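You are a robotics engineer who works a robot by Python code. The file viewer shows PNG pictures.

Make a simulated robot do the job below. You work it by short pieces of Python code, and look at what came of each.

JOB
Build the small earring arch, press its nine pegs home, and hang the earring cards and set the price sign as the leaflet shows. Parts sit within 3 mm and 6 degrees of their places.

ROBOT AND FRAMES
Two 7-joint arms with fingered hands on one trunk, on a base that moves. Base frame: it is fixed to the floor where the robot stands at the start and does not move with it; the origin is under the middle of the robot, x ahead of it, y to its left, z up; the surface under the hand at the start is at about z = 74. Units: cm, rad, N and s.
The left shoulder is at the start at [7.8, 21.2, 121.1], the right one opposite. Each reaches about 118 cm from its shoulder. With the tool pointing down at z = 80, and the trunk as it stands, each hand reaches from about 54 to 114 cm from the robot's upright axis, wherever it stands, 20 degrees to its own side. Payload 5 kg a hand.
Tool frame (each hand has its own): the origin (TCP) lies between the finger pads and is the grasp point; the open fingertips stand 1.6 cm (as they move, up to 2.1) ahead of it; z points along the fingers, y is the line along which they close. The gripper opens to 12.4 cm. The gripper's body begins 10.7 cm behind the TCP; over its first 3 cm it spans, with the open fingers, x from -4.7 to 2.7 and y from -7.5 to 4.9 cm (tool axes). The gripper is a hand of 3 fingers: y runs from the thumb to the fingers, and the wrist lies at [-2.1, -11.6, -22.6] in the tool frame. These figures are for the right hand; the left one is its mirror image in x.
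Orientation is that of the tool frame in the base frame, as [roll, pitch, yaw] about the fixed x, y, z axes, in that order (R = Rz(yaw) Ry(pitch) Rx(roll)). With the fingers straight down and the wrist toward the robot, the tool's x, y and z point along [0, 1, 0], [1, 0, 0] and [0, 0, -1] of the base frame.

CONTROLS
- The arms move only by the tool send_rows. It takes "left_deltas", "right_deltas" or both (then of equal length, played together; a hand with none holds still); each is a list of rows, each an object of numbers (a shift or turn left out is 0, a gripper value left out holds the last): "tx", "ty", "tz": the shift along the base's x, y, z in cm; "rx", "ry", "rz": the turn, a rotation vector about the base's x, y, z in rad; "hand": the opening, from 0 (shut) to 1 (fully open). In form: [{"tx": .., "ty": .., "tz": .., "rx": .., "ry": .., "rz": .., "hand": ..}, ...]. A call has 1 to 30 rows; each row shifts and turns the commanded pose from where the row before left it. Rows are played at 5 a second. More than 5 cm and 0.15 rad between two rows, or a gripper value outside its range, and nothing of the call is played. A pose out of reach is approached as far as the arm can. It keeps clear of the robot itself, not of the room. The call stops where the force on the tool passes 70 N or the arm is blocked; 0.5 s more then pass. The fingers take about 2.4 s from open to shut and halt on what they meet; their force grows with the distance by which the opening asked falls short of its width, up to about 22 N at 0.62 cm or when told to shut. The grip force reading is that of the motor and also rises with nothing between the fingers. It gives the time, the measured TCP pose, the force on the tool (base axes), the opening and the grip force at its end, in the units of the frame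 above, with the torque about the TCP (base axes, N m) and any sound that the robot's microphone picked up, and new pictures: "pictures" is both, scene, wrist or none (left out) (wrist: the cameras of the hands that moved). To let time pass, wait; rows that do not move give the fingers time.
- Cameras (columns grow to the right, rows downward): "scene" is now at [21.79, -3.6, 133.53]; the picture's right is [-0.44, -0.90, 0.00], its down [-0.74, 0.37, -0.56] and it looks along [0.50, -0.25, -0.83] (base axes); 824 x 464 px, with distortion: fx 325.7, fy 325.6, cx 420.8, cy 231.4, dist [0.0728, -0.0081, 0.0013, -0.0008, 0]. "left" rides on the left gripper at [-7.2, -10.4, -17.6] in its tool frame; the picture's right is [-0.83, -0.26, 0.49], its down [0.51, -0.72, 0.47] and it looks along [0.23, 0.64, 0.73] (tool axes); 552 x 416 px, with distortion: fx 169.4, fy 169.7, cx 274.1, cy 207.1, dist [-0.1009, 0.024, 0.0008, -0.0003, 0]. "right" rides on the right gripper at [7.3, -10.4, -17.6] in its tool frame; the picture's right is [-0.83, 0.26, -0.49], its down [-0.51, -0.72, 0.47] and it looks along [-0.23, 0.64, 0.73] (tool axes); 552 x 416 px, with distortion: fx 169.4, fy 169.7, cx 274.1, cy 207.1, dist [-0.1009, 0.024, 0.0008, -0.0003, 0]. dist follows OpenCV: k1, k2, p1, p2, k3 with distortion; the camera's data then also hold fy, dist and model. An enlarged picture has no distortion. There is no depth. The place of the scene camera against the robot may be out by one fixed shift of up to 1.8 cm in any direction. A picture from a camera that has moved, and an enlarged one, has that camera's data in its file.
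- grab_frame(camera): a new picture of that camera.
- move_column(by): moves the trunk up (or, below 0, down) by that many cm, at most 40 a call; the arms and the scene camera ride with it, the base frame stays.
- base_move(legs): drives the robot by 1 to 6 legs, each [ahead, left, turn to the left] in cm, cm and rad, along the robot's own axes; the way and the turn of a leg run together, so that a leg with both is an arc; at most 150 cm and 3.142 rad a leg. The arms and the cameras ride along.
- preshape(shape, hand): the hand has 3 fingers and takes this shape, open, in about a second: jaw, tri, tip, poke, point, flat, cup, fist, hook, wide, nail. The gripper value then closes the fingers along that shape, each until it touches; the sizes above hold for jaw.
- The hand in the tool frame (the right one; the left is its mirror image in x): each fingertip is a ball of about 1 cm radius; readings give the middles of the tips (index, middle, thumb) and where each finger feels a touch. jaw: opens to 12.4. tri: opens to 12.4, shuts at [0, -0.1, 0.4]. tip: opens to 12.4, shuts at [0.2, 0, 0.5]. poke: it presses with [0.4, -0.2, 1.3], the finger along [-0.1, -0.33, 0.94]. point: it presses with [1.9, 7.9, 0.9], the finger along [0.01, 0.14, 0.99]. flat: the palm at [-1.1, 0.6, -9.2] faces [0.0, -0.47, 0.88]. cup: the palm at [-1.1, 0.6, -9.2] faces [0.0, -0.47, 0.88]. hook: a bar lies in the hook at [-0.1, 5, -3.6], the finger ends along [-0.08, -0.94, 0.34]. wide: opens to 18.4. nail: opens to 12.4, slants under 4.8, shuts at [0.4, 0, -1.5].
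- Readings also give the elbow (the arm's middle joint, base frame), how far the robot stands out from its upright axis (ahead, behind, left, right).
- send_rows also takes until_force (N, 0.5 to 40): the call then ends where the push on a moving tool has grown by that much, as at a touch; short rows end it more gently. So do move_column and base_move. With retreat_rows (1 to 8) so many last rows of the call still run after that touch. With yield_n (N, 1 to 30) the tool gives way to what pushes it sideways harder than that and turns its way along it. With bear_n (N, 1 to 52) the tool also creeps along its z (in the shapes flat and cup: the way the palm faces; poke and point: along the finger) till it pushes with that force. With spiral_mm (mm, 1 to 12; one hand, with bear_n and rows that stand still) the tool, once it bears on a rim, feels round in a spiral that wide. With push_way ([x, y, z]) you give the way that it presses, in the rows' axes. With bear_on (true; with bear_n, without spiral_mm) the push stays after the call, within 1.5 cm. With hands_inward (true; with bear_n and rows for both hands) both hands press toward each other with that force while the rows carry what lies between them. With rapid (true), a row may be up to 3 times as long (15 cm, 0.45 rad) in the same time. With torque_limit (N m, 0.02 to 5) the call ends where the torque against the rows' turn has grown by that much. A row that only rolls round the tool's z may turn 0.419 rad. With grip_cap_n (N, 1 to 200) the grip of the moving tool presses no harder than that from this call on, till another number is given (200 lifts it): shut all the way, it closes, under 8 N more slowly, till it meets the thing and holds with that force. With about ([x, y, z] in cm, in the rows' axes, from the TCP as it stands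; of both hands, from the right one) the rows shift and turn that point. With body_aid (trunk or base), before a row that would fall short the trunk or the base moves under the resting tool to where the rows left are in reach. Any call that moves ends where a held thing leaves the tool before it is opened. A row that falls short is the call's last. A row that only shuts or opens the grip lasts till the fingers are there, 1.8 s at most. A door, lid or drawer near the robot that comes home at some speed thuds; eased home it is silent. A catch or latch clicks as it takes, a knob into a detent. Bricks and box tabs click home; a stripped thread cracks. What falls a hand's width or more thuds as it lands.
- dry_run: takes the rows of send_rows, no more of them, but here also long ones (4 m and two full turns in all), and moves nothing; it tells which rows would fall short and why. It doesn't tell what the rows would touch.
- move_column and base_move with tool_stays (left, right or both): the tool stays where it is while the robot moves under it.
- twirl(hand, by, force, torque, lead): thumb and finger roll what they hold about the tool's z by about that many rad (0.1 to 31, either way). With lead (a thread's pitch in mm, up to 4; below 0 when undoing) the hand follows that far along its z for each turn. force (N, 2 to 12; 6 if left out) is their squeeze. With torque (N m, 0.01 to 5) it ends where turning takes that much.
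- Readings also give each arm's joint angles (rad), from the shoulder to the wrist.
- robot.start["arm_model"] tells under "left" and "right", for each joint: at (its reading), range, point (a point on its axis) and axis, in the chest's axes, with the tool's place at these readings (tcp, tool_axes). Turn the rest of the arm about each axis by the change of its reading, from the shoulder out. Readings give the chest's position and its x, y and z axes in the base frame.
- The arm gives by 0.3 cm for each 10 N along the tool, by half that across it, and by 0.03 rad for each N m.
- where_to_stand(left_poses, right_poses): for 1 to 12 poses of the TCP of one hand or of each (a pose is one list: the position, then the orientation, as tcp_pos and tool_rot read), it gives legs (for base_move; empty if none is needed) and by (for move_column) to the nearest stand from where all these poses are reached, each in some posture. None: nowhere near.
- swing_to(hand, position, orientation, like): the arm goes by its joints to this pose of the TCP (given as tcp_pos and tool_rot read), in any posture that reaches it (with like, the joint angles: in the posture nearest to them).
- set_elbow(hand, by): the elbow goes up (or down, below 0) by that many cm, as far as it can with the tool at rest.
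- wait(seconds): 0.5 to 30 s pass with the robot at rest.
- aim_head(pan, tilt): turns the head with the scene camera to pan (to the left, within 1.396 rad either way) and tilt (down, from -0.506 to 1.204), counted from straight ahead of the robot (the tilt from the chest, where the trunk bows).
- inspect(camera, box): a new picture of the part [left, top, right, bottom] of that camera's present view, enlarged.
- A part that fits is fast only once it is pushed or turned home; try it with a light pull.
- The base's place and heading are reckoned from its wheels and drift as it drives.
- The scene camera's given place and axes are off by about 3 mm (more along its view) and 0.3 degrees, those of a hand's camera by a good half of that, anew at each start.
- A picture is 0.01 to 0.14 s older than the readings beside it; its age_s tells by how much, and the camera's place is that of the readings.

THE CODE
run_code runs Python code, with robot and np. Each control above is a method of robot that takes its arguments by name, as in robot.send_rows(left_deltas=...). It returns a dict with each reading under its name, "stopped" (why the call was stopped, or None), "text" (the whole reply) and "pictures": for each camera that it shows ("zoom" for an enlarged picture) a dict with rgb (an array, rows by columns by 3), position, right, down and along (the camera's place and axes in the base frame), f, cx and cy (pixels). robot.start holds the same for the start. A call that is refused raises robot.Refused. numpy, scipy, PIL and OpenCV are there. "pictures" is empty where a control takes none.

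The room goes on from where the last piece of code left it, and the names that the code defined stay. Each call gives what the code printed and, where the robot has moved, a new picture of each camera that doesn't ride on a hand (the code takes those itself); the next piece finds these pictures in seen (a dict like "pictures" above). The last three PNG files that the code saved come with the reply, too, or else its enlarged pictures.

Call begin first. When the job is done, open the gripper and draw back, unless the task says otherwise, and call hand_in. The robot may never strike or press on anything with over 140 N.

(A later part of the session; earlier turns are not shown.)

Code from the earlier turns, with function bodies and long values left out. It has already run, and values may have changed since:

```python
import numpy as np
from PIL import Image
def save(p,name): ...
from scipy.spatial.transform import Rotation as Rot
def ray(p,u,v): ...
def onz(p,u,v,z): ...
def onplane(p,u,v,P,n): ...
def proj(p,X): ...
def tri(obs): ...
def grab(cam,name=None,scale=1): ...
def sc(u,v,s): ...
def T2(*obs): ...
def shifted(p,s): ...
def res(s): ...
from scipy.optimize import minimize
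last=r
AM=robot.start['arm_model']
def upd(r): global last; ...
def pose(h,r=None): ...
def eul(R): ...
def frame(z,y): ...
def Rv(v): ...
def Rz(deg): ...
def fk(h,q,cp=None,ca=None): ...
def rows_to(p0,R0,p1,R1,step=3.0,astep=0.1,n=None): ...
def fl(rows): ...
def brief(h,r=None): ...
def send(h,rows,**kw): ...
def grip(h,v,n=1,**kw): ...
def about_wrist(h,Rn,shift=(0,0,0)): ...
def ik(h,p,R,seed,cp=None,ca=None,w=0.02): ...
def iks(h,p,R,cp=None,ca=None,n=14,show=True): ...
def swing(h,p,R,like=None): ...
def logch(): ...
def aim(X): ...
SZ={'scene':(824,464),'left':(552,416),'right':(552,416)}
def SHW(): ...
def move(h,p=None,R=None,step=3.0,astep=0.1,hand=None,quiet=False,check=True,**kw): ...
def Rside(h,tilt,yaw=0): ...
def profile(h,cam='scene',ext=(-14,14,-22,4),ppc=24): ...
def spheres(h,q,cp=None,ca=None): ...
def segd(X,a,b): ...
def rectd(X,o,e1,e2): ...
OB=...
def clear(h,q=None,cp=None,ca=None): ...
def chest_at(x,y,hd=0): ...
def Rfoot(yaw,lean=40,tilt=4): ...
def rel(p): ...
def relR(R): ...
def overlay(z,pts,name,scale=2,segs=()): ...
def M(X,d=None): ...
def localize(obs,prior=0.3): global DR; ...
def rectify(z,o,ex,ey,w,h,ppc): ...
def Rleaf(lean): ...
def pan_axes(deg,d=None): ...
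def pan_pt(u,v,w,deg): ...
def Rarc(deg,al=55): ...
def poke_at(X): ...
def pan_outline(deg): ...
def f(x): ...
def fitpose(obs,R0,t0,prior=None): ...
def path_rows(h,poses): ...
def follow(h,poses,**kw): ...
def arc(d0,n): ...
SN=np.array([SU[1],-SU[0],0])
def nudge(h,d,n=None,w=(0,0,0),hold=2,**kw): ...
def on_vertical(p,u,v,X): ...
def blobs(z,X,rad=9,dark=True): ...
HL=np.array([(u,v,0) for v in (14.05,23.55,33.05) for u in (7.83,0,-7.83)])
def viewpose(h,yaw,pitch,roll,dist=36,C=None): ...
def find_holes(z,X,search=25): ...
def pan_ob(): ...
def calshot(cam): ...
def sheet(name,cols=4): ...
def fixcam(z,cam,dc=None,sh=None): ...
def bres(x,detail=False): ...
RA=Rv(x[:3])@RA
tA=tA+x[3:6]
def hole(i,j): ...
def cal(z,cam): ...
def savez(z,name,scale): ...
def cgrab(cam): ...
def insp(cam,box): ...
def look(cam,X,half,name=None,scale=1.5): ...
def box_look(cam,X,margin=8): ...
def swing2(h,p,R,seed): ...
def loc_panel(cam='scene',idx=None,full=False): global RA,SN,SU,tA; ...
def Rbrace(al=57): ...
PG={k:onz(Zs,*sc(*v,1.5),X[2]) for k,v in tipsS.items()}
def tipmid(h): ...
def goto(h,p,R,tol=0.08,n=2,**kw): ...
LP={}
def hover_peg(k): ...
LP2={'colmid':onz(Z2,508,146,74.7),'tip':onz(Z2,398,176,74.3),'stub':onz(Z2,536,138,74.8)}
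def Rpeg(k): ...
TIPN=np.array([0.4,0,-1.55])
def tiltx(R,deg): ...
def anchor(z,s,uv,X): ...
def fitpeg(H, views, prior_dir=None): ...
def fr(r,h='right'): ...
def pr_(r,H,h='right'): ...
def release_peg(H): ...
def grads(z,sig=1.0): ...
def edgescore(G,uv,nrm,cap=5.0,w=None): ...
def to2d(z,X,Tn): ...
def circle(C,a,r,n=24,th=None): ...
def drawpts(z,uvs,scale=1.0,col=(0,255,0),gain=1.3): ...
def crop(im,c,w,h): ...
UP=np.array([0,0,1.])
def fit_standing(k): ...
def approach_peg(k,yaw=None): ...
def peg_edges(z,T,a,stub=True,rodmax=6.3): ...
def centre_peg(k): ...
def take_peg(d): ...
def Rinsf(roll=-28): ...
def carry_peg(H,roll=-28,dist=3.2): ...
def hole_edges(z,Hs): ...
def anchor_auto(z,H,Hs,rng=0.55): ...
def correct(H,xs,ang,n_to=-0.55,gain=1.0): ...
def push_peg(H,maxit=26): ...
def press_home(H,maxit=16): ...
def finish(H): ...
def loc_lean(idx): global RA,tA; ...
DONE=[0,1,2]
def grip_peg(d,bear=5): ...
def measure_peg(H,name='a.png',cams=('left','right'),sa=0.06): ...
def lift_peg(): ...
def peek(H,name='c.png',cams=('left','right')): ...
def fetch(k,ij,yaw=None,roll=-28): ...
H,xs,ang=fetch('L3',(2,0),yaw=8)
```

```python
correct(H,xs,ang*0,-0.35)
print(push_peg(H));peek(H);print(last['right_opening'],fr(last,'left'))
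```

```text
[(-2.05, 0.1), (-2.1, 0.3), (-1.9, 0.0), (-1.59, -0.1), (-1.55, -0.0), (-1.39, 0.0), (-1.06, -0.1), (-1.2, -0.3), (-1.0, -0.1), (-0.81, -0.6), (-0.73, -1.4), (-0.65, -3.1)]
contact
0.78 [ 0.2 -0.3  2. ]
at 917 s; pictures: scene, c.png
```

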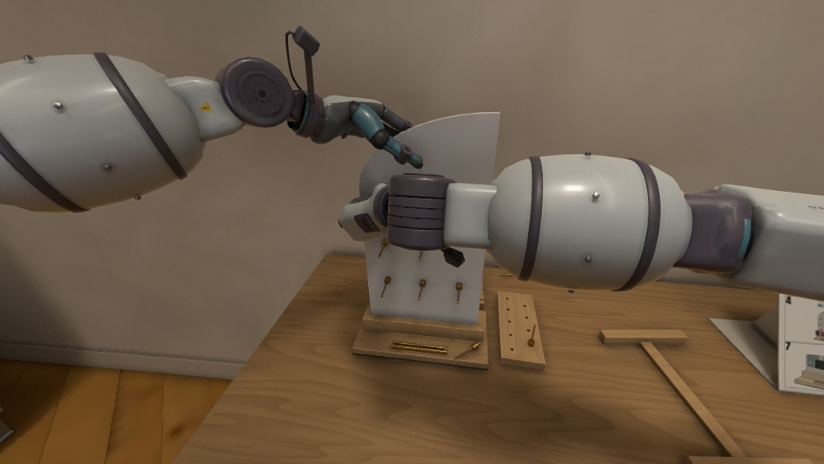

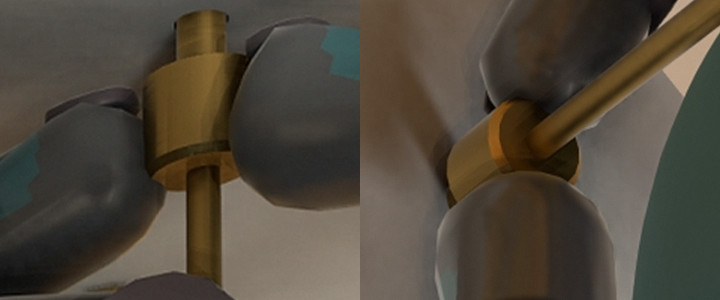

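```python
finish(H); DONE.append(6)
r=grip('right',0.18,1)
print(pose('right'), pose('left'))
import inspect as _i
```

```text
heard snap
[(-0.47, -3.8, 2.4), (-0.26, -4.5, 3.3), (-0.24, -5.8, 3.9), (-0.16, -7.1, 4.7), (-0.04, -7.8, 5.6), (0.08, -10.2, 6.6), (0.22, -8.9, 6.3)]
unloaded [ 0.12  0.   -0.11] [ 0.3 -0.3 -0.5]
back [ 0.17  0.23 -7.71] [-0. -0.  0.] None
(array([ 58.63,  14.24, 109.81]), array([[-0.056,  0.028,  0.998],
       [-0.463,  0.885, -0.051],
       [-0.885, -0.465, -0.036]])) (array([ 63.98,   5.84, 118.32]), array([[ 0.077,  0.991, -0.112],
       [ 0.537, -0.136, -0.832],
       [-0.84 ,  0.004, -0.543]]))
at 936 s; pictures: scene
```

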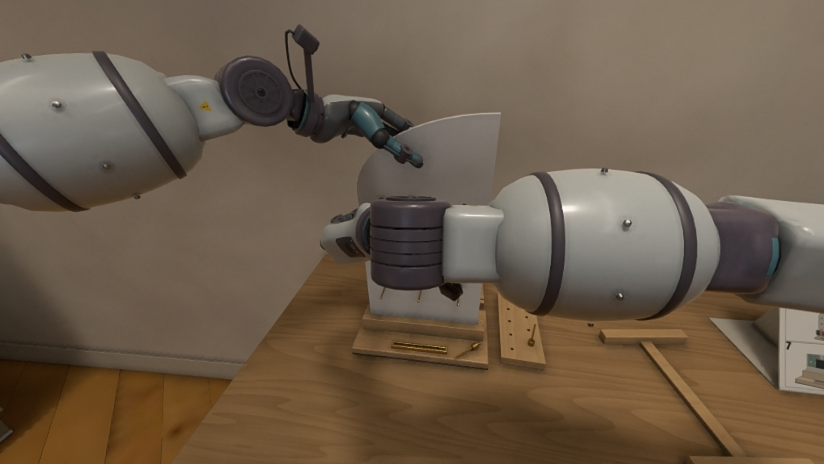

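```python
z=cgrab('left');overlay(z,[hole(i,j) for i in range(3) for j in range(3)]+[hole(2,1)-SN*3,hole(2,2)-SN*3],'a.png',2)
print(z['position'],last['left_fingertips'])
```

```text
[ 54.957  17.78  134.176] [[-0.91, 3.11, 0.48], [1.51, 3.09, 0.45], [0.02, -3.17, 0.26]]
at 936 s; pictures: a.png
```

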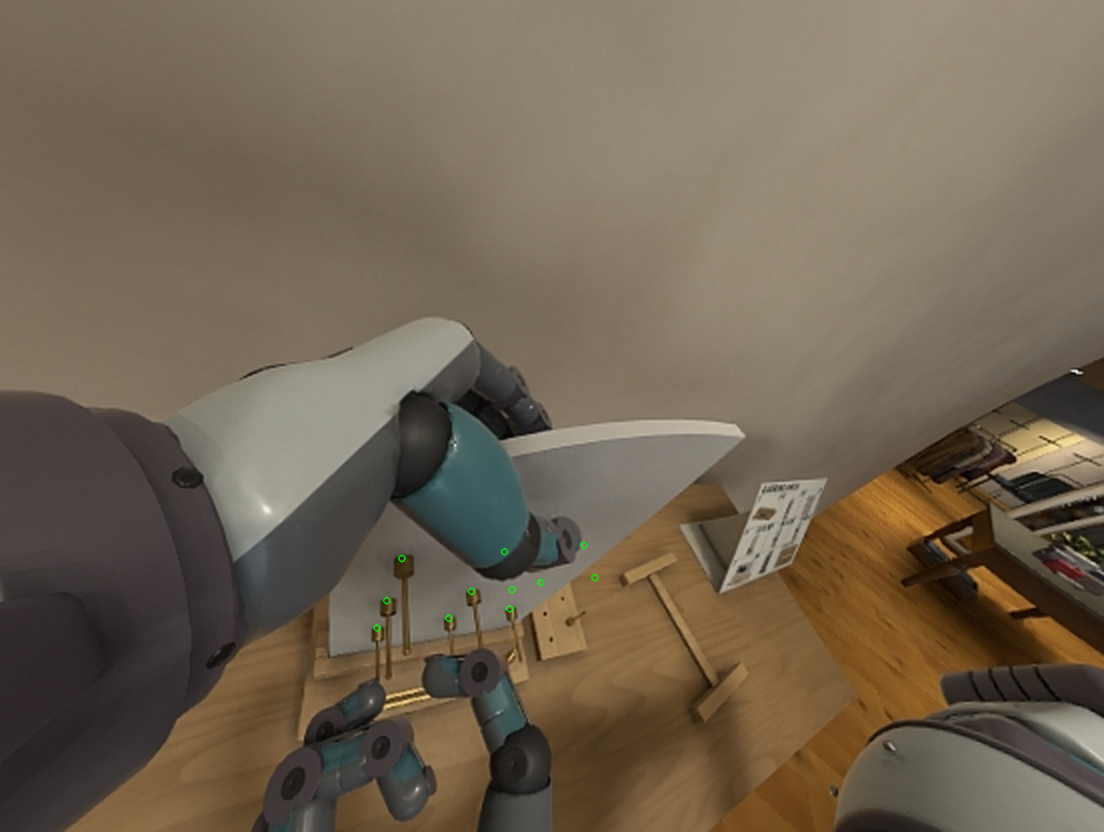

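```python
z=cgrab('scene')
for uv in [(501,113),(460,115),(430,121),(410,128),(380,148),(362,172),(357,195),(493,195)]:
    X=onplane(z,*uv,tA,RA[:,2]);print(uv,(RA.T@(X-tA)).round(1))
p,R=pose('left');print(RA.T@(p-tA),[ (RA.T@(p+R@np.array(t)-tA)).round(2) for t in last['left_fingertips']])
print((RA.T@(p+R@np.array([1.1,0.6,-9.2])-tA)).round(2))
brief('left');brief('right')
```

```text
(501, 113) [-12.5  49.1   0. ]
(460, 115) [-6.2 48.7  0. ]
(430, 121) [-1.4 47.7 -0. ]
(410, 128) [ 2.  46.6  0. ]
(380, 148) [ 7.3 43.   0. ]
(362, 172) [11.  38.5  0. ]
(357, 195) [12.5 33.9  0. ]
(493, 195) [-12.7  35.3   0. ]
[ 0.685 41.942  0.404] [array([-0.21, 42.41,  3.52]), array([ 1.13, 40.4 ,  3.48]), array([ 0.48, 41.82, -2.77])]
[ 9.   46.02  1.05]
L p[ 63.98   5.84 118.32] rot[3.134 0.997 1.428] F[0.5, -0.6, -0.9] M[0.01, -0.02, 0.02] op4.35 gf0.1 q[ 2.14  0.82 -1.41  1.68 -1.39  0.63 -2.1 ]
R p[ 58.63  14.24 109.81] rot[-1.649  1.086 -1.691] F[0.7, -0.5, -0.4] M[-0.03, -0.01, -0.01] op2.3 gf0.2 q[ 2.08  0.54 -1.57  2.1   0.35 -1.03 -0.58]
at 936 s; pictures: none, as the robot has not moved
```

```python
p,R=pose('left');print(np.degrees(np.arcsin(-RA[2,2])))
r=move('left',p+RA@[0,4.6,0.15],R,step=1.0,until_force=3)
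r=move('left',p+RA@[-7.3,4.6,0.15],R,step=1.0,until_force=3)
r=goto('left',p+RA@[-7.3,4.6,0.0],R);brief('left')
z=cgrab('left');overlay(z,[hole(i,j) for i in range(3) for j in range(3)]+[hole(2,1)-SN*3,hole(2,2)-SN*3],'a.png',2)
```

```text
-0.8750964872790279
L p[ 64.07   5.88 123.03] rot[3.132 0.996 1.428] F[0.3, 0.5, 0.2] M[0.03, 0.01, 0.0] op4.35 gf0.0 q[ 2.18  0.8  -1.37  1.65 -1.36  0.7  -2.09]
L p[ 63.    -1.44 123.05] rot[3.132 0.996 1.428] F[0.3, -0.6, 0.4] M[0.01, -0.02, 0.01] op4.35 gf0.1 q[ 2.23  0.71 -1.43  1.68 -1.49  0.65 -1.9 ]
L p[ 62.99  -1.34 122.83] rot[3.131 0.996 1.425] F[0.7, -0.2, -0.6] M[0.03, 0.0, -0.01] op4.35 gf0.2 q[ 2.23  0.71 -1.43  1.68 -1.49  0.65 -1.9 ]
at 942 s; pictures: scene, a.png
```

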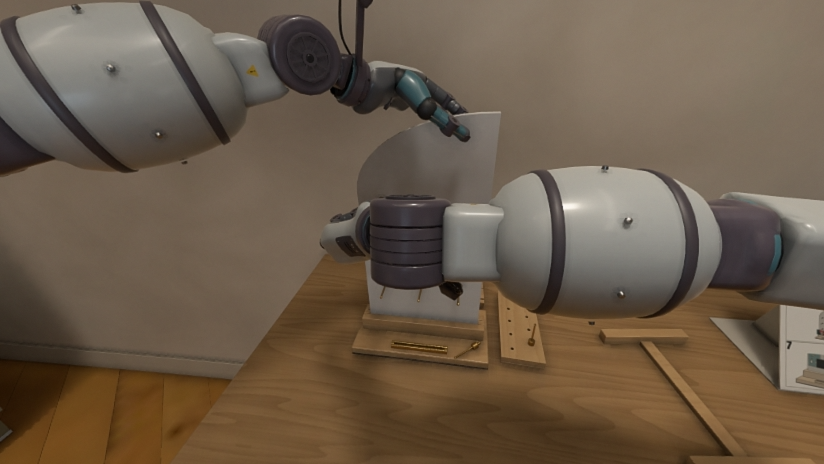

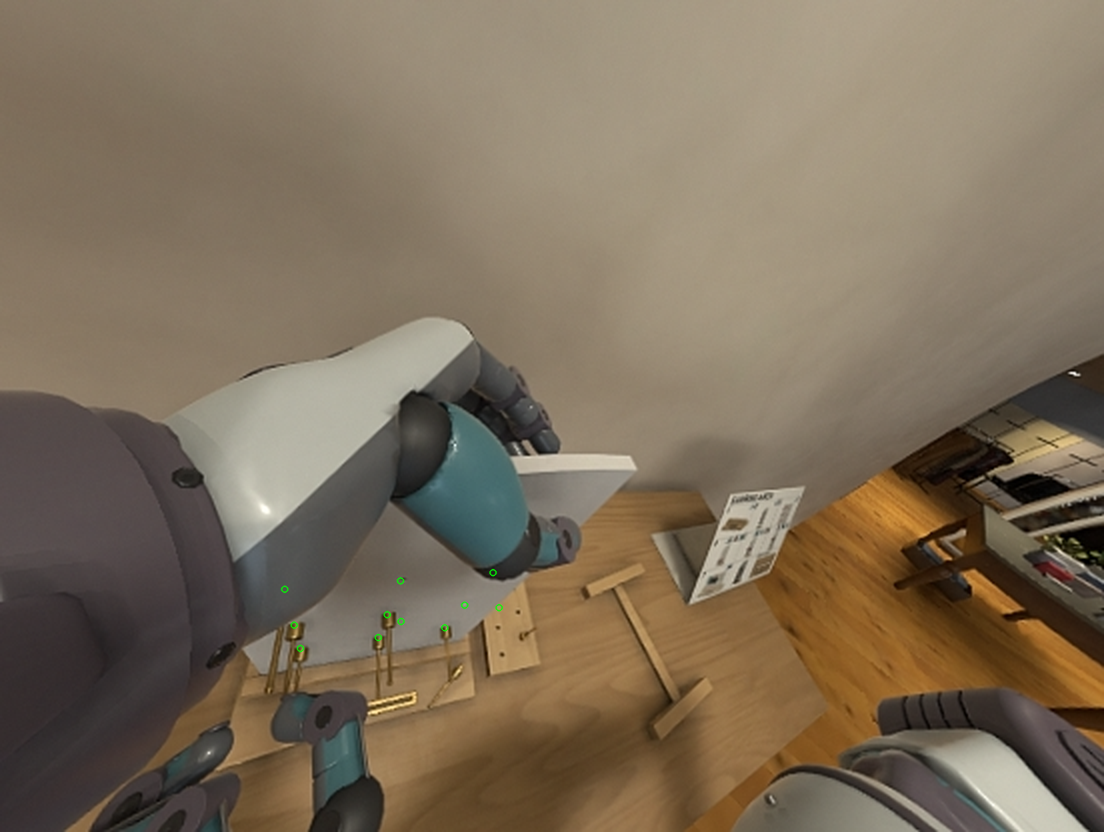

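```python
H,xs,ang=fetch('R3',(2,1))
```

```text
(9.0, 'pip')
R p[ 60.78 -19.09  86.25] rot[3.059 0.005 2.543] F[0.4, -0.1, 0.8] M[-0.02, -0.03, 0.0] op2.19 gf0.0 q[ 2.06  0.97 -1.74  1.61  1.89 -0.7  -0.54]
fit R3 [-0.06 -0.07] score 0.38
offset in tool [-0.25 -0.02 -0.01]
3 holes; lean -0.73 du 0.01 res 0.011
touch z 75.88 75.64 75.64 op 0.81 3.1 [[0.78, 0.49, -1.39], None, [0.52, -0.78, -1.54]] [[0.54, 1.35, -1.39], [-1.29, -0.39, -6.46], [0.16, -1.66, -1.68]]
R p[ 54.85   6.17 109.41] rot[-1.66   1.085 -1.718] F[0.0, 0.0, -0.5] M[0.01, 0.0, -0.04] op0.7 gf2.8 q[ 2.17  0.73 -1.66  2.26  0.34 -1.01 -0.5 ] right_touch:[[0.65, 0.41, -1.43], None, [0.58, -0.84, -1.58]]
left [ 0.05  0.19 -0.02] 0.72; right [ 0.   -0.01  0.06] 0.73; 
stub u,v,n [-0.26 -0.13 -1.16] dir [1.6 0.1] score 0.6
left [ 0.05  0.19 -0.02] 0.65; right [-0.01  0.03  0.02] 0.57; 
stub u,v,n [-0.05 -0.02 -0.69] dir [0.7 0.1] score 0.61
at 972 s; pictures: scene, b.png, a.png
```

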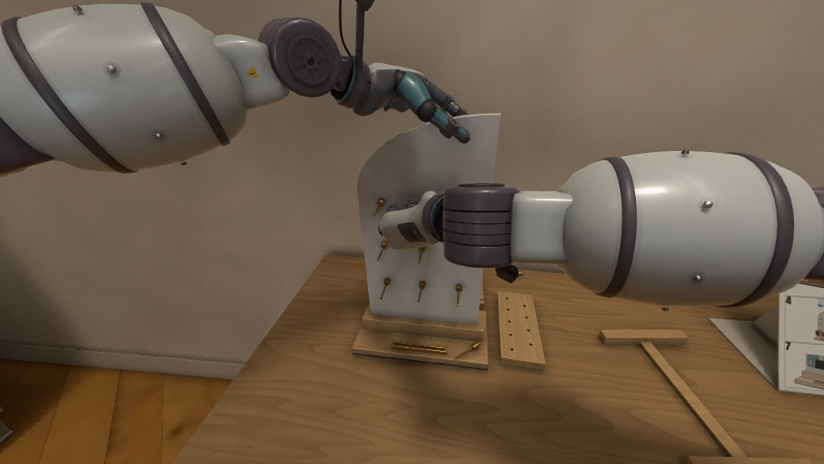

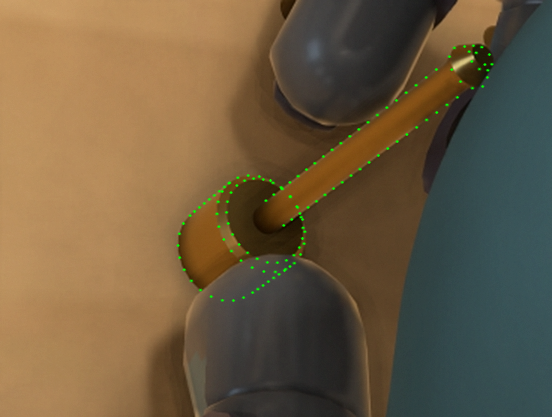

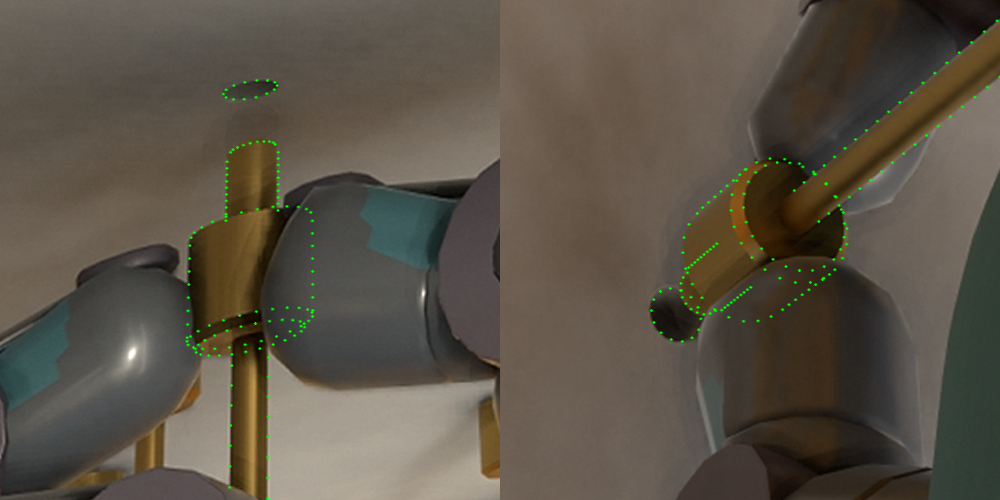

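```python
correct(H,xs,ang*0,-0.35); print(push_peg(H)); peek(H);brief('right');brief('left')
```

```text
[(-2.17, 0.0), (-2.07, 0.0), (-1.84, -0.0), (-1.79, -0.2), (-1.58, -0.3), (-1.36, -0.2), (-1.26, 0.4), (-1.31, 0.2), (-1.16, 0.2), (-0.94, -1.1), (-0.78, -2.6)]
contact
R p[ 64.54   5.66 109.9 ] rot[-1.644  1.086 -1.723] F[-2.8, 0.7, -0.2] M[0.02, 0.03, -0.04] op0.67 gf6.0 q[ 2.17  0.68 -1.67  2.03  0.37 -0.84 -0.56] right_touch:[[0.69, 0.47, -1.41], None, [0.55, -0.76, -1.69]]
L p[ 62.98  -1.38 122.92] rot[3.134 0.996 1.43 ] F[1.2, -0.1, 0.4] M[0.01, -0.03, -0.02] op4.46 gf0.0 q[ 2.23  0.71 -1.45  1.68 -1.49  0.64 -1.91] left_touch:[[-0.85, 2.42, 0.54], [1.54, 2.29, 0.43], None]
at 982 s; pictures: scene, c.png
```

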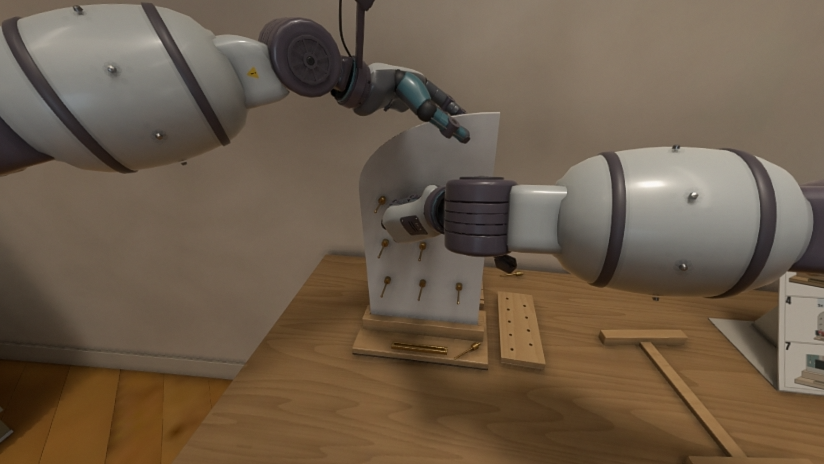

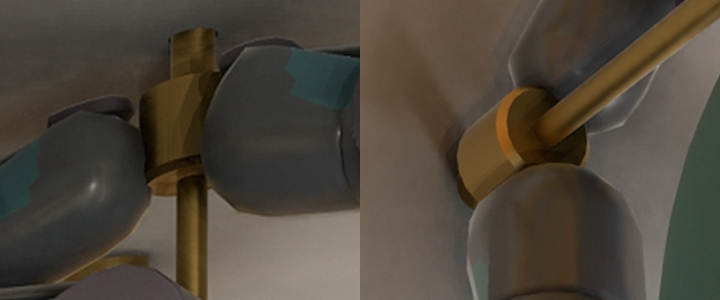

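```python
finish(H); DONE.append(7)
r=grip('right',0.18,1);brief('right')
z=box_look('scene',np.array([[52,-12,74],[64,2,80]]),10);savez(z,'a.png',1.5)
```

```text
heard snap
[(-0.7, -3.2, 2.2), (-0.47, -4.5, 2.9), (-0.46, -5.5, 4.0), (-0.32, -7.6, 4.8), (-0.24, -8.0, 5.1), (-0.13, -10.2, 7.1), (0.01, -8.2, 5.4)]
unloaded [ 0.38  0.17 -0.22] [ 0.4  0.8 -0.2]
back [ 0.23  0.28 -7.85] [ 0.3  0.1 -0.4] None
R p[ 57.52   6.51 109.93] rot[-1.644  1.086 -1.723] F[0.1, -0.3, -0.5] M[0.02, -0.02, -0.02] op2.36 gf0.1 q[ 2.17  0.7  -1.67  2.2   0.33 -0.98 -0.5 ]
at 1000 s; pictures: scene, a.png
```

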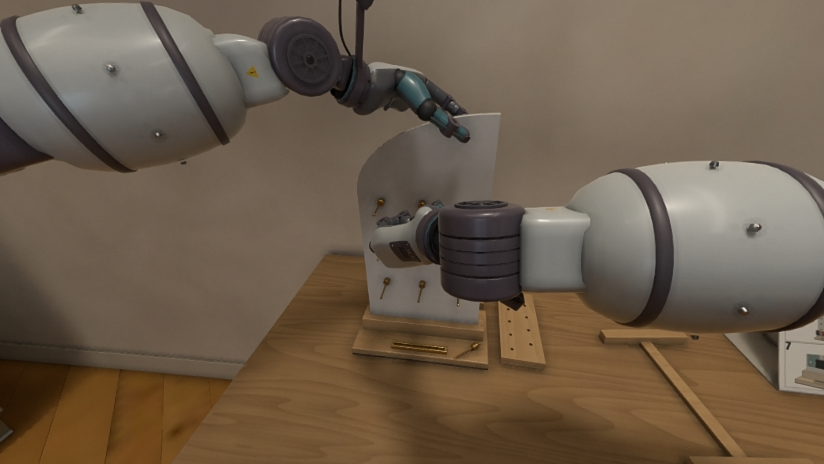

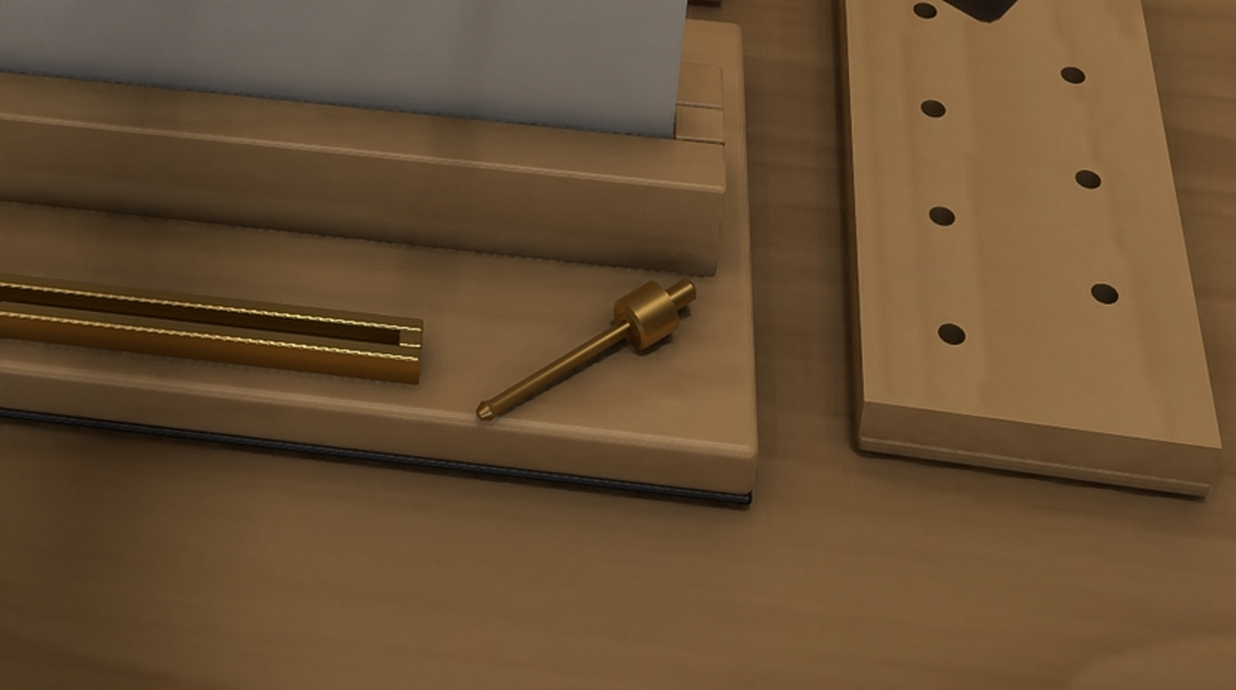

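```python
print(OB);print(PG);print(LP,LP2);print(SZ)
print(np.array(AM['right']['range']).round(2).tolist())
print([k for k in last])
```

```text
{'leaf': (array([  50.07 , -104.542,   74.27 ]), array([ 5.102, 41.628,  0.   ]), array([14.322, -2.016, 26.64 ])), 'wall': (array([  77., -150.,    0.]), array([ 29., 250.,   0.]), array([  0.,   0., 250.])), 'table': (array([ 19.5, -91.5,  74. ]), array([ 16.3, 139.2,   0. ]), array([63.2, -7.3,  0. ])), 'panel': (array([63.011, -7.385, 76.402]), array([ 3.396, 24.768, -0.032]), array([-0.599,  0.144, 47.996]))}
{'L0': array([ 75.365, -17.271,  82.09 ]), 'L1': array([ 71.21 , -16.564,  82.079]), 'L2': array([ 67.058, -15.892,  82.091]), 'L3': array([ 62.909, -15.217,  82.067]), 'L4': array([ 58.749, -14.531,  82.062]), 'R0': array([ 72.597, -21.061,  82.099]), 'R1': array([ 68.466, -20.381,  82.071]), 'R2': array([ 64.306, -19.709,  82.094]), 'R3': array([ 60.157, -19.028,  82.06 ])}
{'stub': array([59.125, -7.497, 77.538]), 'colF': array([58.687, -6.73 , 77.614]), 'colB': array([57.937, -5.762, 77.314]), 'tip': array([55.458, -1.645, 77.033])} {'colmid': array([ 88.164, -23.688,  74.7  ]), 'tip': array([ 87.623, -18.341,  74.3  ]), 'stub': array([ 88.337, -25.08 ,  74.8  ])}
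{'scene': (824, 464), 'left': (552, 416), 'right': (552, 416)}
[[-1.15, 2.97], [-0.4, 2.57], [-2.57, 2.57], [0.03, 2.51], [-2.86, 2.86], [-2.01, 2.01], [-3.0, 3.0]]
['stopped', 'text', 't', 'left_tcp_pos', 'left_tool_rot', 'left_wrist_force', 'left_mean force', 'left_moment', 'left_opening', 'left_grip_force', 'left_shape', 'left_fingertips', 'left_joint angles', 'left_elbow', 'right_tcp_pos', 'right_tool_rot', 'right_wrist_force', 'right_mean force', 'right_moment', 'right_opening', 'right_grip_force', 'right_shape', 'right_fingertips', 'right_joint angles', 'right_elbow', "right joints allow a turn about the tool's z of", 'trunk travel left (down, up)', 'robot x, y, heading', 'stands out', 'chest position', 'chest axes', 'head pan, tilt', 'pictures']
at 1000 s; pictures: none, as the robot has not moved
```

```python
print(last['right_fingertips'],last['right_opening'])
WPIN=np.array([0.38,3.01,0.29]);WPIN/=np.linalg.norm(WPIN)
zz=np.array([0,0,1.])-WPIN*WPIN[2];QP=frame(zz,WPIN)   # pinch frame in tool axes
def adir(yaw): return np.array([np.cos(np.radians(yaw)),np.sin(np.radians(yaw)),0])
def Rt(yaw,t):
    a=adir(yaw);t=np.radians(t);return frame(a*np.sin(t)-UP*np.cos(t),adir(yaw+90))@QP.T
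PC=np.array([0.35,-0.15,-1.53])  # pinch centre in tool
R1=Rt(-38,45);P1=np.array([56.7,-3.7,76.8])
p,R=pose('right')
W=[(np.array([50,0,106]),R),(P1+[-6,1,14]-R1@PC,Rt(-25,60)),(P1+[-4,2,6]-R1@PC,R1)]
q=np.array(last['right_joint angles'])
for pp,RR in W+[(P1-R1@PC,R1)]:
    q,e=ik('right',pp,RR,q);print(q.round(2),round(e,3),clear('right',q))
print(robot.dry_run(right_deltas=fl(path_rows('right',W)))['text'])
```

```text
[[0.47, 1.99, -1.52], [-1.33, -0.32, -5.71], [0.29, -2.17, -1.72]] 2.36
[ 2.1   0.89 -1.7   2.41  0.21 -1.01 -0.47] 0.0 {'leaf': (46.2, 'upper'), 'wall': (46.0, 'pip'), 'table': (27.4, 'pip'), 'panel': (15.6, 'pip')}
[ 1.65  0.88 -1.52  2.27 -0.08 -1.05  0.33] 0.0 {'leaf': (42.4, 'upper'), 'wall': (41.1, 'pip'), 'table': (14.4, 'cam'), 'panel': (10.8, 'pip')}
[ 1.58  0.76 -1.47  2.12  0.05 -1.17  0.48] 0.0 {'leaf': (39.8, 'upper'), 'wall': (37.1, 'pip'), 'table': (9.5, 'pip'), 'panel': (6.8, 'pip')}
[ 1.53  0.75 -1.49  1.96 -0.01 -1.02  0.51] 0.0 {'leaf': (39.7, 'upper'), 'wall': (32.9, 'pip'), 'table': (3.5, 'pip'), 'panel': (2.7, 'pip')}
every row is in reach
right fingertips at the last pose, as now bent (base frame): [[54.0, 0.2, 83.0], [50.8, -1.1, 86.8], [51.4, -3.1, 82.6]]
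at 1000 s; pictures: scene
```

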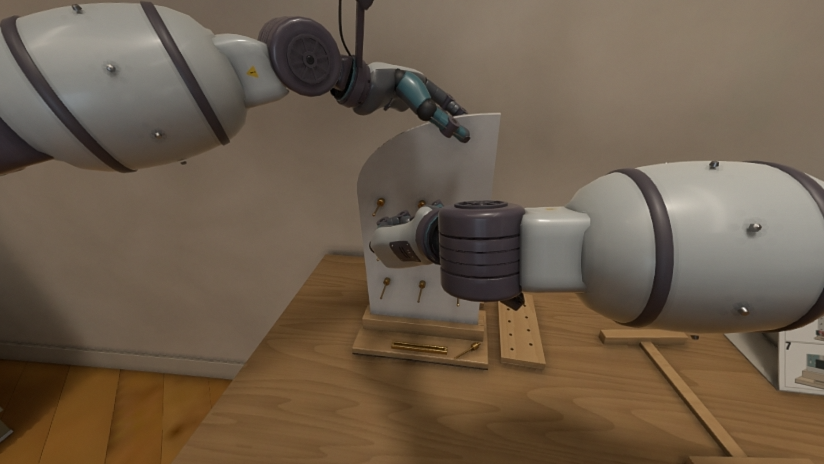

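```python
def segd(X,a,b):
    t=np.clip((X-a)@(b-a)/((b-a)@(b-a)),0,1);return np.linalg.norm(X-a-t*(b-a))
def pegclear(h,q=None,skip=()):
    q=last[h+'_joint angles'] if q is None else q
    return min((round(float(segd(c,RA@HL[k]+tA,RA@(HL[k]-[0,0,6.1])+tA)-r_-0.3),1),n,k) for c,r_,n in spheres(h,q) for k in DONE if k not in skip)
def chk(h,W,show=True):
    q=np.array(last[h+'_joint angles']);p0,R0=pose(h)
    for pp,RR in W:
        w=Rot.from_matrix(RR@R0.T).as_rotvec();best={}
        for s in np.linspace(0.2,1,5):
            q,e=ik(h,p0+(pp-p0)*s,Rv(w*s)@R0,q);c=clear(h,q);c['pegs']=pegclear(h,q)
            for k in c: best[k]=min(best.get(k,c[k]),c[k])
        p0,R0=pp,RR
        if show: print(q.round(2),round(e,3),{k:v for k,v in best.items() if v[0]<12})
chk('right',W+[(P1-R1@PC,R1)])
follow('right',W)
PA=np.array([57.3,-4.6,77.2])
zr=look('right',PA,48,'a.png',2);zs=box_look('scene',np.array([[52,-10,74],[62,2,80]]),6);savez(zs,'b.png',1.5)
```

```text
[ 2.1   0.89 -1.71  2.41  0.21 -1.01 -0.47] 0.0 {'panel': (10.3, 'pip'), 'pegs': (4.7, 'pip', 7)}
[ 1.65  0.88 -1.51  2.27 -0.08 -1.05  0.32] 0.0 {'panel': (10.8, 'pip'), 'pegs': (5.3, 'pip', 2)}
[ 1.58  0.76 -1.47  2.12  0.05 -1.17  0.48] 0.0 {'table': (9.5, 'pip'), 'panel': (6.8, 'pip'), 'pegs': (2.7, 'pip', 1)}
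[ 1.53  0.75 -1.49  1.96 -0.01 -1.02  0.51] 0.0 {'table': (3.5, 'pip'), 'panel': (2.7, 'pip'), 'pegs': (3.8, 'knuck', 2)}
R p[54.   -2.08 81.94] rot[2.926 0.765 2.307] F[-0.9, -0.1, -0.5] M[0.0, 0.02, 0.0] op2.18 gf0.1 q[ 1.58  0.75 -1.47  2.12  0.06 -1.18  0.48]
at 1003 s; pictures: scene, a.png, b.png
```

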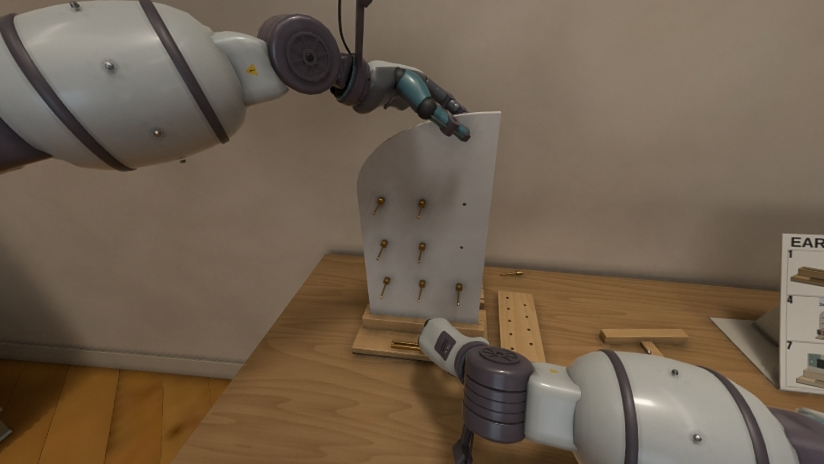

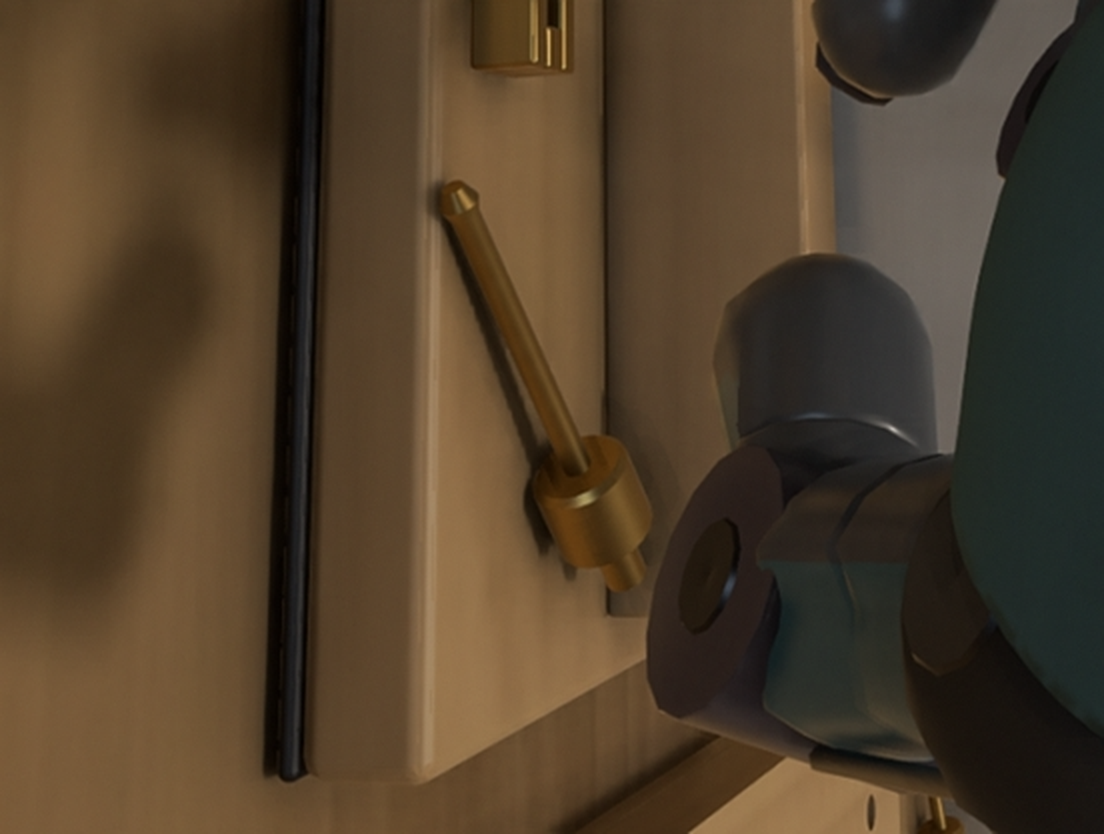

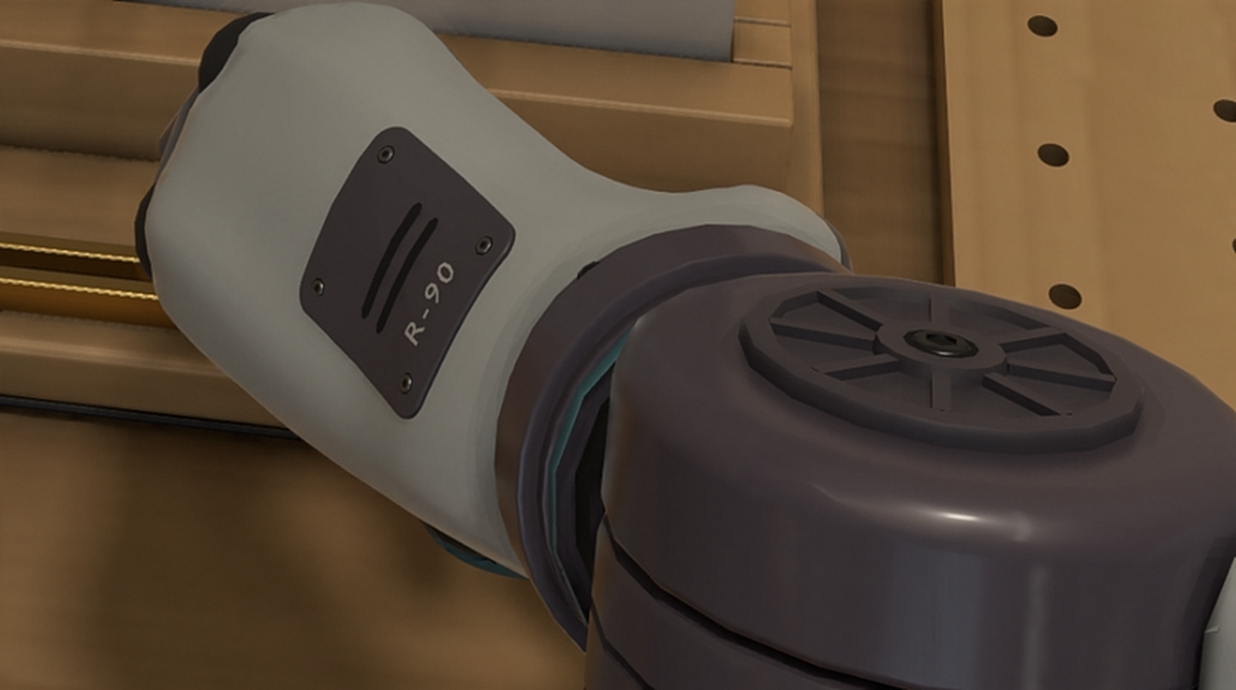

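```python
def lying_geo(x):  # collar centre x,y,z, yaw
    s=np.radians(5.3);a=adir(x[3])*np.cos(s)+UP*np.sin(s);return np.array(x[:3])+a*1.53,a
def fit_lying(V,x0,sz=0.15,spread=(0.4,0.4,0.15,5),n=1200):
    Gs=[(v,grads(v,1.1),grads(v,3.0)) for v in V];x0=np.array(x0,float)
    def f(x,k=1):
        T,a=lying_geo(x);return -sum(edgescore(g[k],*peg_edges(g[0],T,a),cap=5.0 if k==1 else 3.0) for g in Gs)+0.01*((x[2]-x0[2])/sz)**2
    rng=np.random.default_rng(1);c=[x0+rng.normal(0,1,4)*spread for i in range(n)];c.sort(key=lambda x:f(x,2));res=[]
    for y0 in c[:8]:
        for k,st in ((2,1.0),(1,0.6)):
            s=minimize(f,y0,args=(k,),method='Nelder-Mead',options=dict(initial_simplex=np.vstack([y0,y0+st*np.diag([.07,.07,.05,1.])]),xatol=0.003,fatol=1e-4,maxfev=200));y0=s.x
        res.append(s)
    b=min(res,key=lambda s:s.fun);T,a=lying_geo(b.x);print('lying',b.x.round(2),'score',round(-b.fun,2))
    return b.x,[drawpts(v,[peg_edges(v,T,a)[0]]) for v in V]
zl=look('left',PA,20)
xA,ims=fit_lying([zr,zl],[58.3,-6.25,77.2,-58],sz=0.4,spread=(0.4,0.4,0.3,4))
Image.fromarray(np.hstack([im[:414] for im in ims])).save('a.png')
def pn(X): return (RA.T@(np.array(X)-tA)).round(2)
zp=xA[2]-0.75
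for nm,uv in dict(railR=(610,614),railL=(604,20),edge1=(430,760),edge2=(432,20),hold1=(475,68),hold2=(497,76)).items(): print(nm,pn(onz(zr,*sc(*uv,2),zp)))
T,a=lying_geo(xA);print('collar',pn(xA[:3]),'stub',pn(T),'tip',pn(T-6.95*a))
```

```text
lying [ 58.54  -6.14  77.1  -58.  ] score 0.73
railR [-13.82  -0.03  -1.48]
railL [-4.74 -0.01 -1.64]
edge1 [-14.52   0.05  -7.36]
edge2 [-5.47  0.06 -7.66]
hold1 [-5.98  0.05 -6.36]
hold2 [-6.02  0.04 -5.66]
collar [-11.87   0.76  -3.99] stub [-13.04   0.89  -3.01] tip [-7.73  0.31 -7.45]
at 1003 s; pictures: a.png
```

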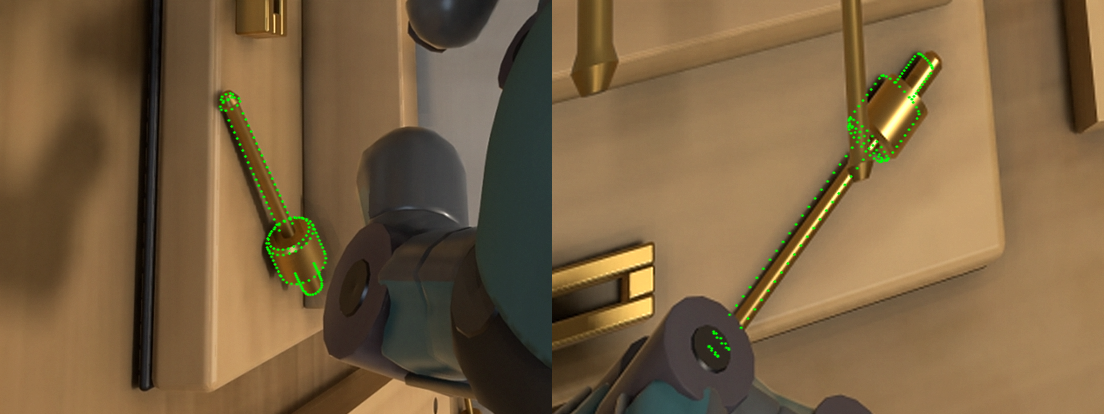

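```python
R1=Rt(-46,45);C=np.array(xA[:3]);Prod=C-adir(-58)*2.5;Prod[2]=76.35+0.95
W=[(Prod+[-0.8,0.5,2.2]-R1@PC,R1),(Prod-R1@PC,R1)];chk('right',W)
goto('right',*W[0],step=1.5,until_force=3);brief('right')
r=goto('right',Prod+[0,0,0.8]-R1@PC,R1,step=0.5,until_force=2.5);brief('right')
zr=look('right',Prod,48,'a.png',1.6);zl=look('left',Prod,20,'b.png',1.5)
p,R=pose('right');print([pn(p+R@np.array(t)) for t in last['right_fingertips']],pn(Prod))
```

```text
[ 1.55  0.71 -1.46  2.    0.01 -1.23  0.55] 0.0 {'table': (6.2, 'pip'), 'panel': (2.3, 'pip'), 'pegs': (2.3, 'knuck', 2)}
[ 1.53  0.7  -1.47  1.96 -0.02 -1.19  0.56] 0.0 {'table': (4.0, 'pip'), 'panel': (1.4, 'pip'), 'pegs': (2.5, 'knuck', 2)}
R p[57.41 -4.29 78.68] rot[2.927 0.764 2.168] F[0.4, 0.7, 0.4] M[0.03, 0.0, 0.0] op2.18 gf0.1 q[ 1.54  0.71 -1.46  2.    0.01 -1.22  0.55]
R p[58.22 -4.81 77.35] rot[2.928 0.764 2.17 ] F[0.8, -0.5, 0.4] M[-0.02, 0.03, 0.01] op2.18 gf0.1 q[ 1.53  0.7  -1.46  1.96 -0.01 -1.19  0.55]
[array([-8.25,  2.01, -4.23]), array([-9.51,  5.96, -7.46]), array([-11.54,   1.64,  -7.  ])] [-9.95  0.98 -5.59]
at 1008 s; pictures: scene, a.png, b.png
```

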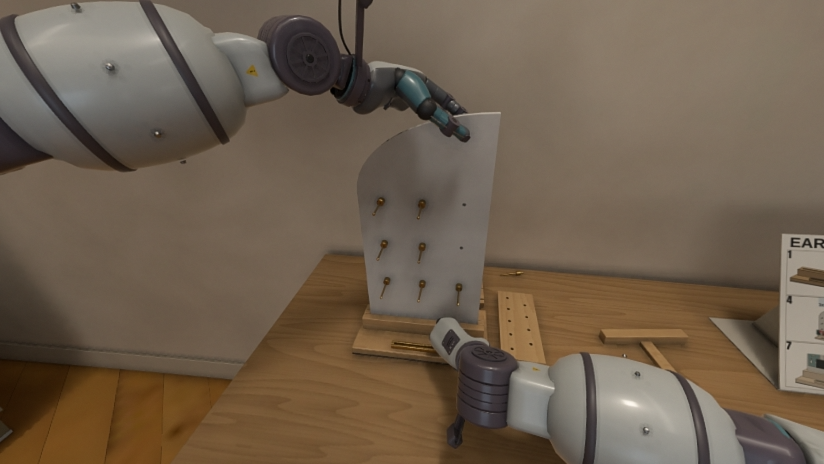

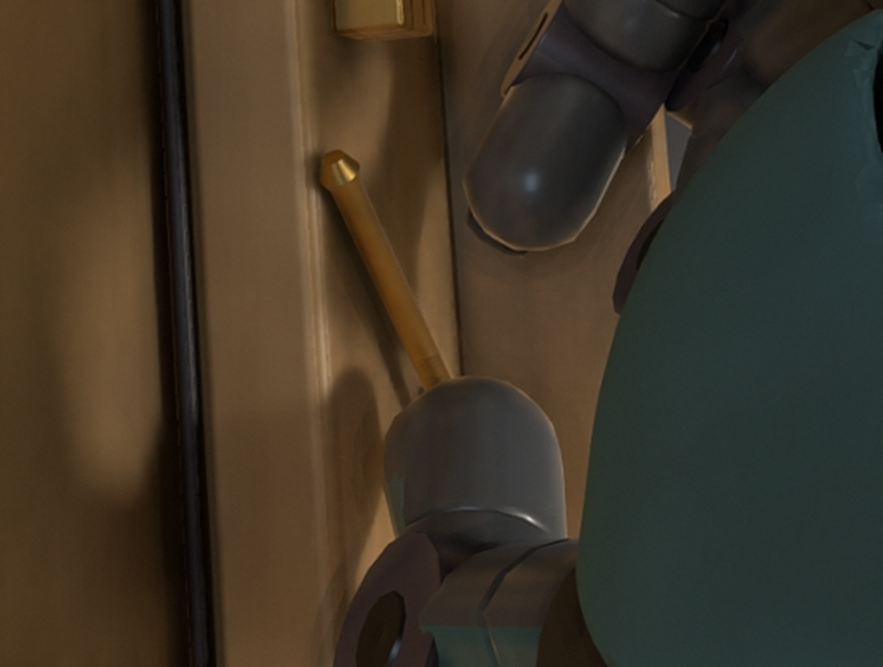

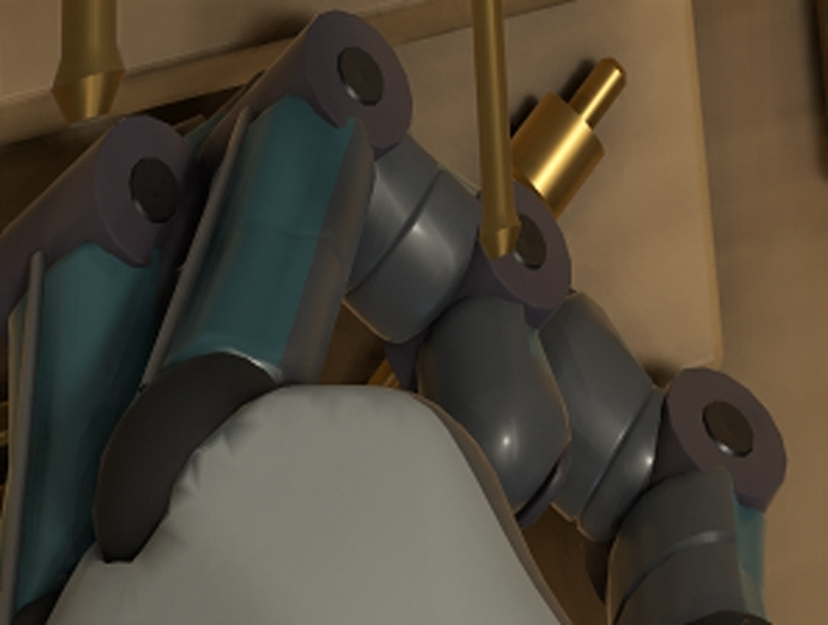

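```python
r=send('right',[{'hand':0.11},{}],grip_cap_n=4);print(r['right_opening'],r['right_fingertips'])
r=send('right',[{'tz':-0.2}]*7,until_force=1.8);brief('right')
p,R=pose('right');print([pn(p+R@np.array(t)) for t in last['right_fingertips']],pn(Prod))
r=send('right',[{'hand':0.0},{},{},{}],grip_cap_n=4);brief('right');print(r['right_fingertips'])
zr=look('right',Prod,48,'a.png',1.6);zl=look('left',Prod,20,'b.png',1.5)
```

```text
1.36 [[0.5, 1.67, -1.36], [-1.33, -0.32, -5.71], [0.25, -1.83, -1.7]]
R p[58.24 -4.82 76.86] rot[2.93  0.765 2.171] F[-1.1, 0.1, 0.2] M[0.0, 0.0, 0.02] op1.34 gf0.1 q[ 1.52  0.7  -1.46  1.96 -0.02 -1.18  0.55] STOP:stopped in row 5 (right hand): the force on the tool changed by as much as was asked; the commanded pose now lies on the row's line, as far along as the tool got
[array([-8.57,  1.39, -4.48]), array([-9.51,  5.47, -7.45]), array([-11.15,   1.32,  -6.69])] [-9.95  0.98 -5.59]
R p[58.24 -4.81 76.88] rot[2.93  0.765 2.171] F[0.8, 0.8, 1.7] M[0.01, 0.02, -0.01] op0.0 gf2.5 q[ 1.52  0.7  -1.45  1.96 -0.02 -1.18  0.55] right_touch:[[0.7, -0.04, -0.64], None, [0.46, -0.37, -0.67]]
[[0.51, 0.66, -1.45], [-1.3, -0.41, -6.33], [0.33, -1.1, -1.71]]
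at 1012 s; pictures: scene, a.png, b.png
```

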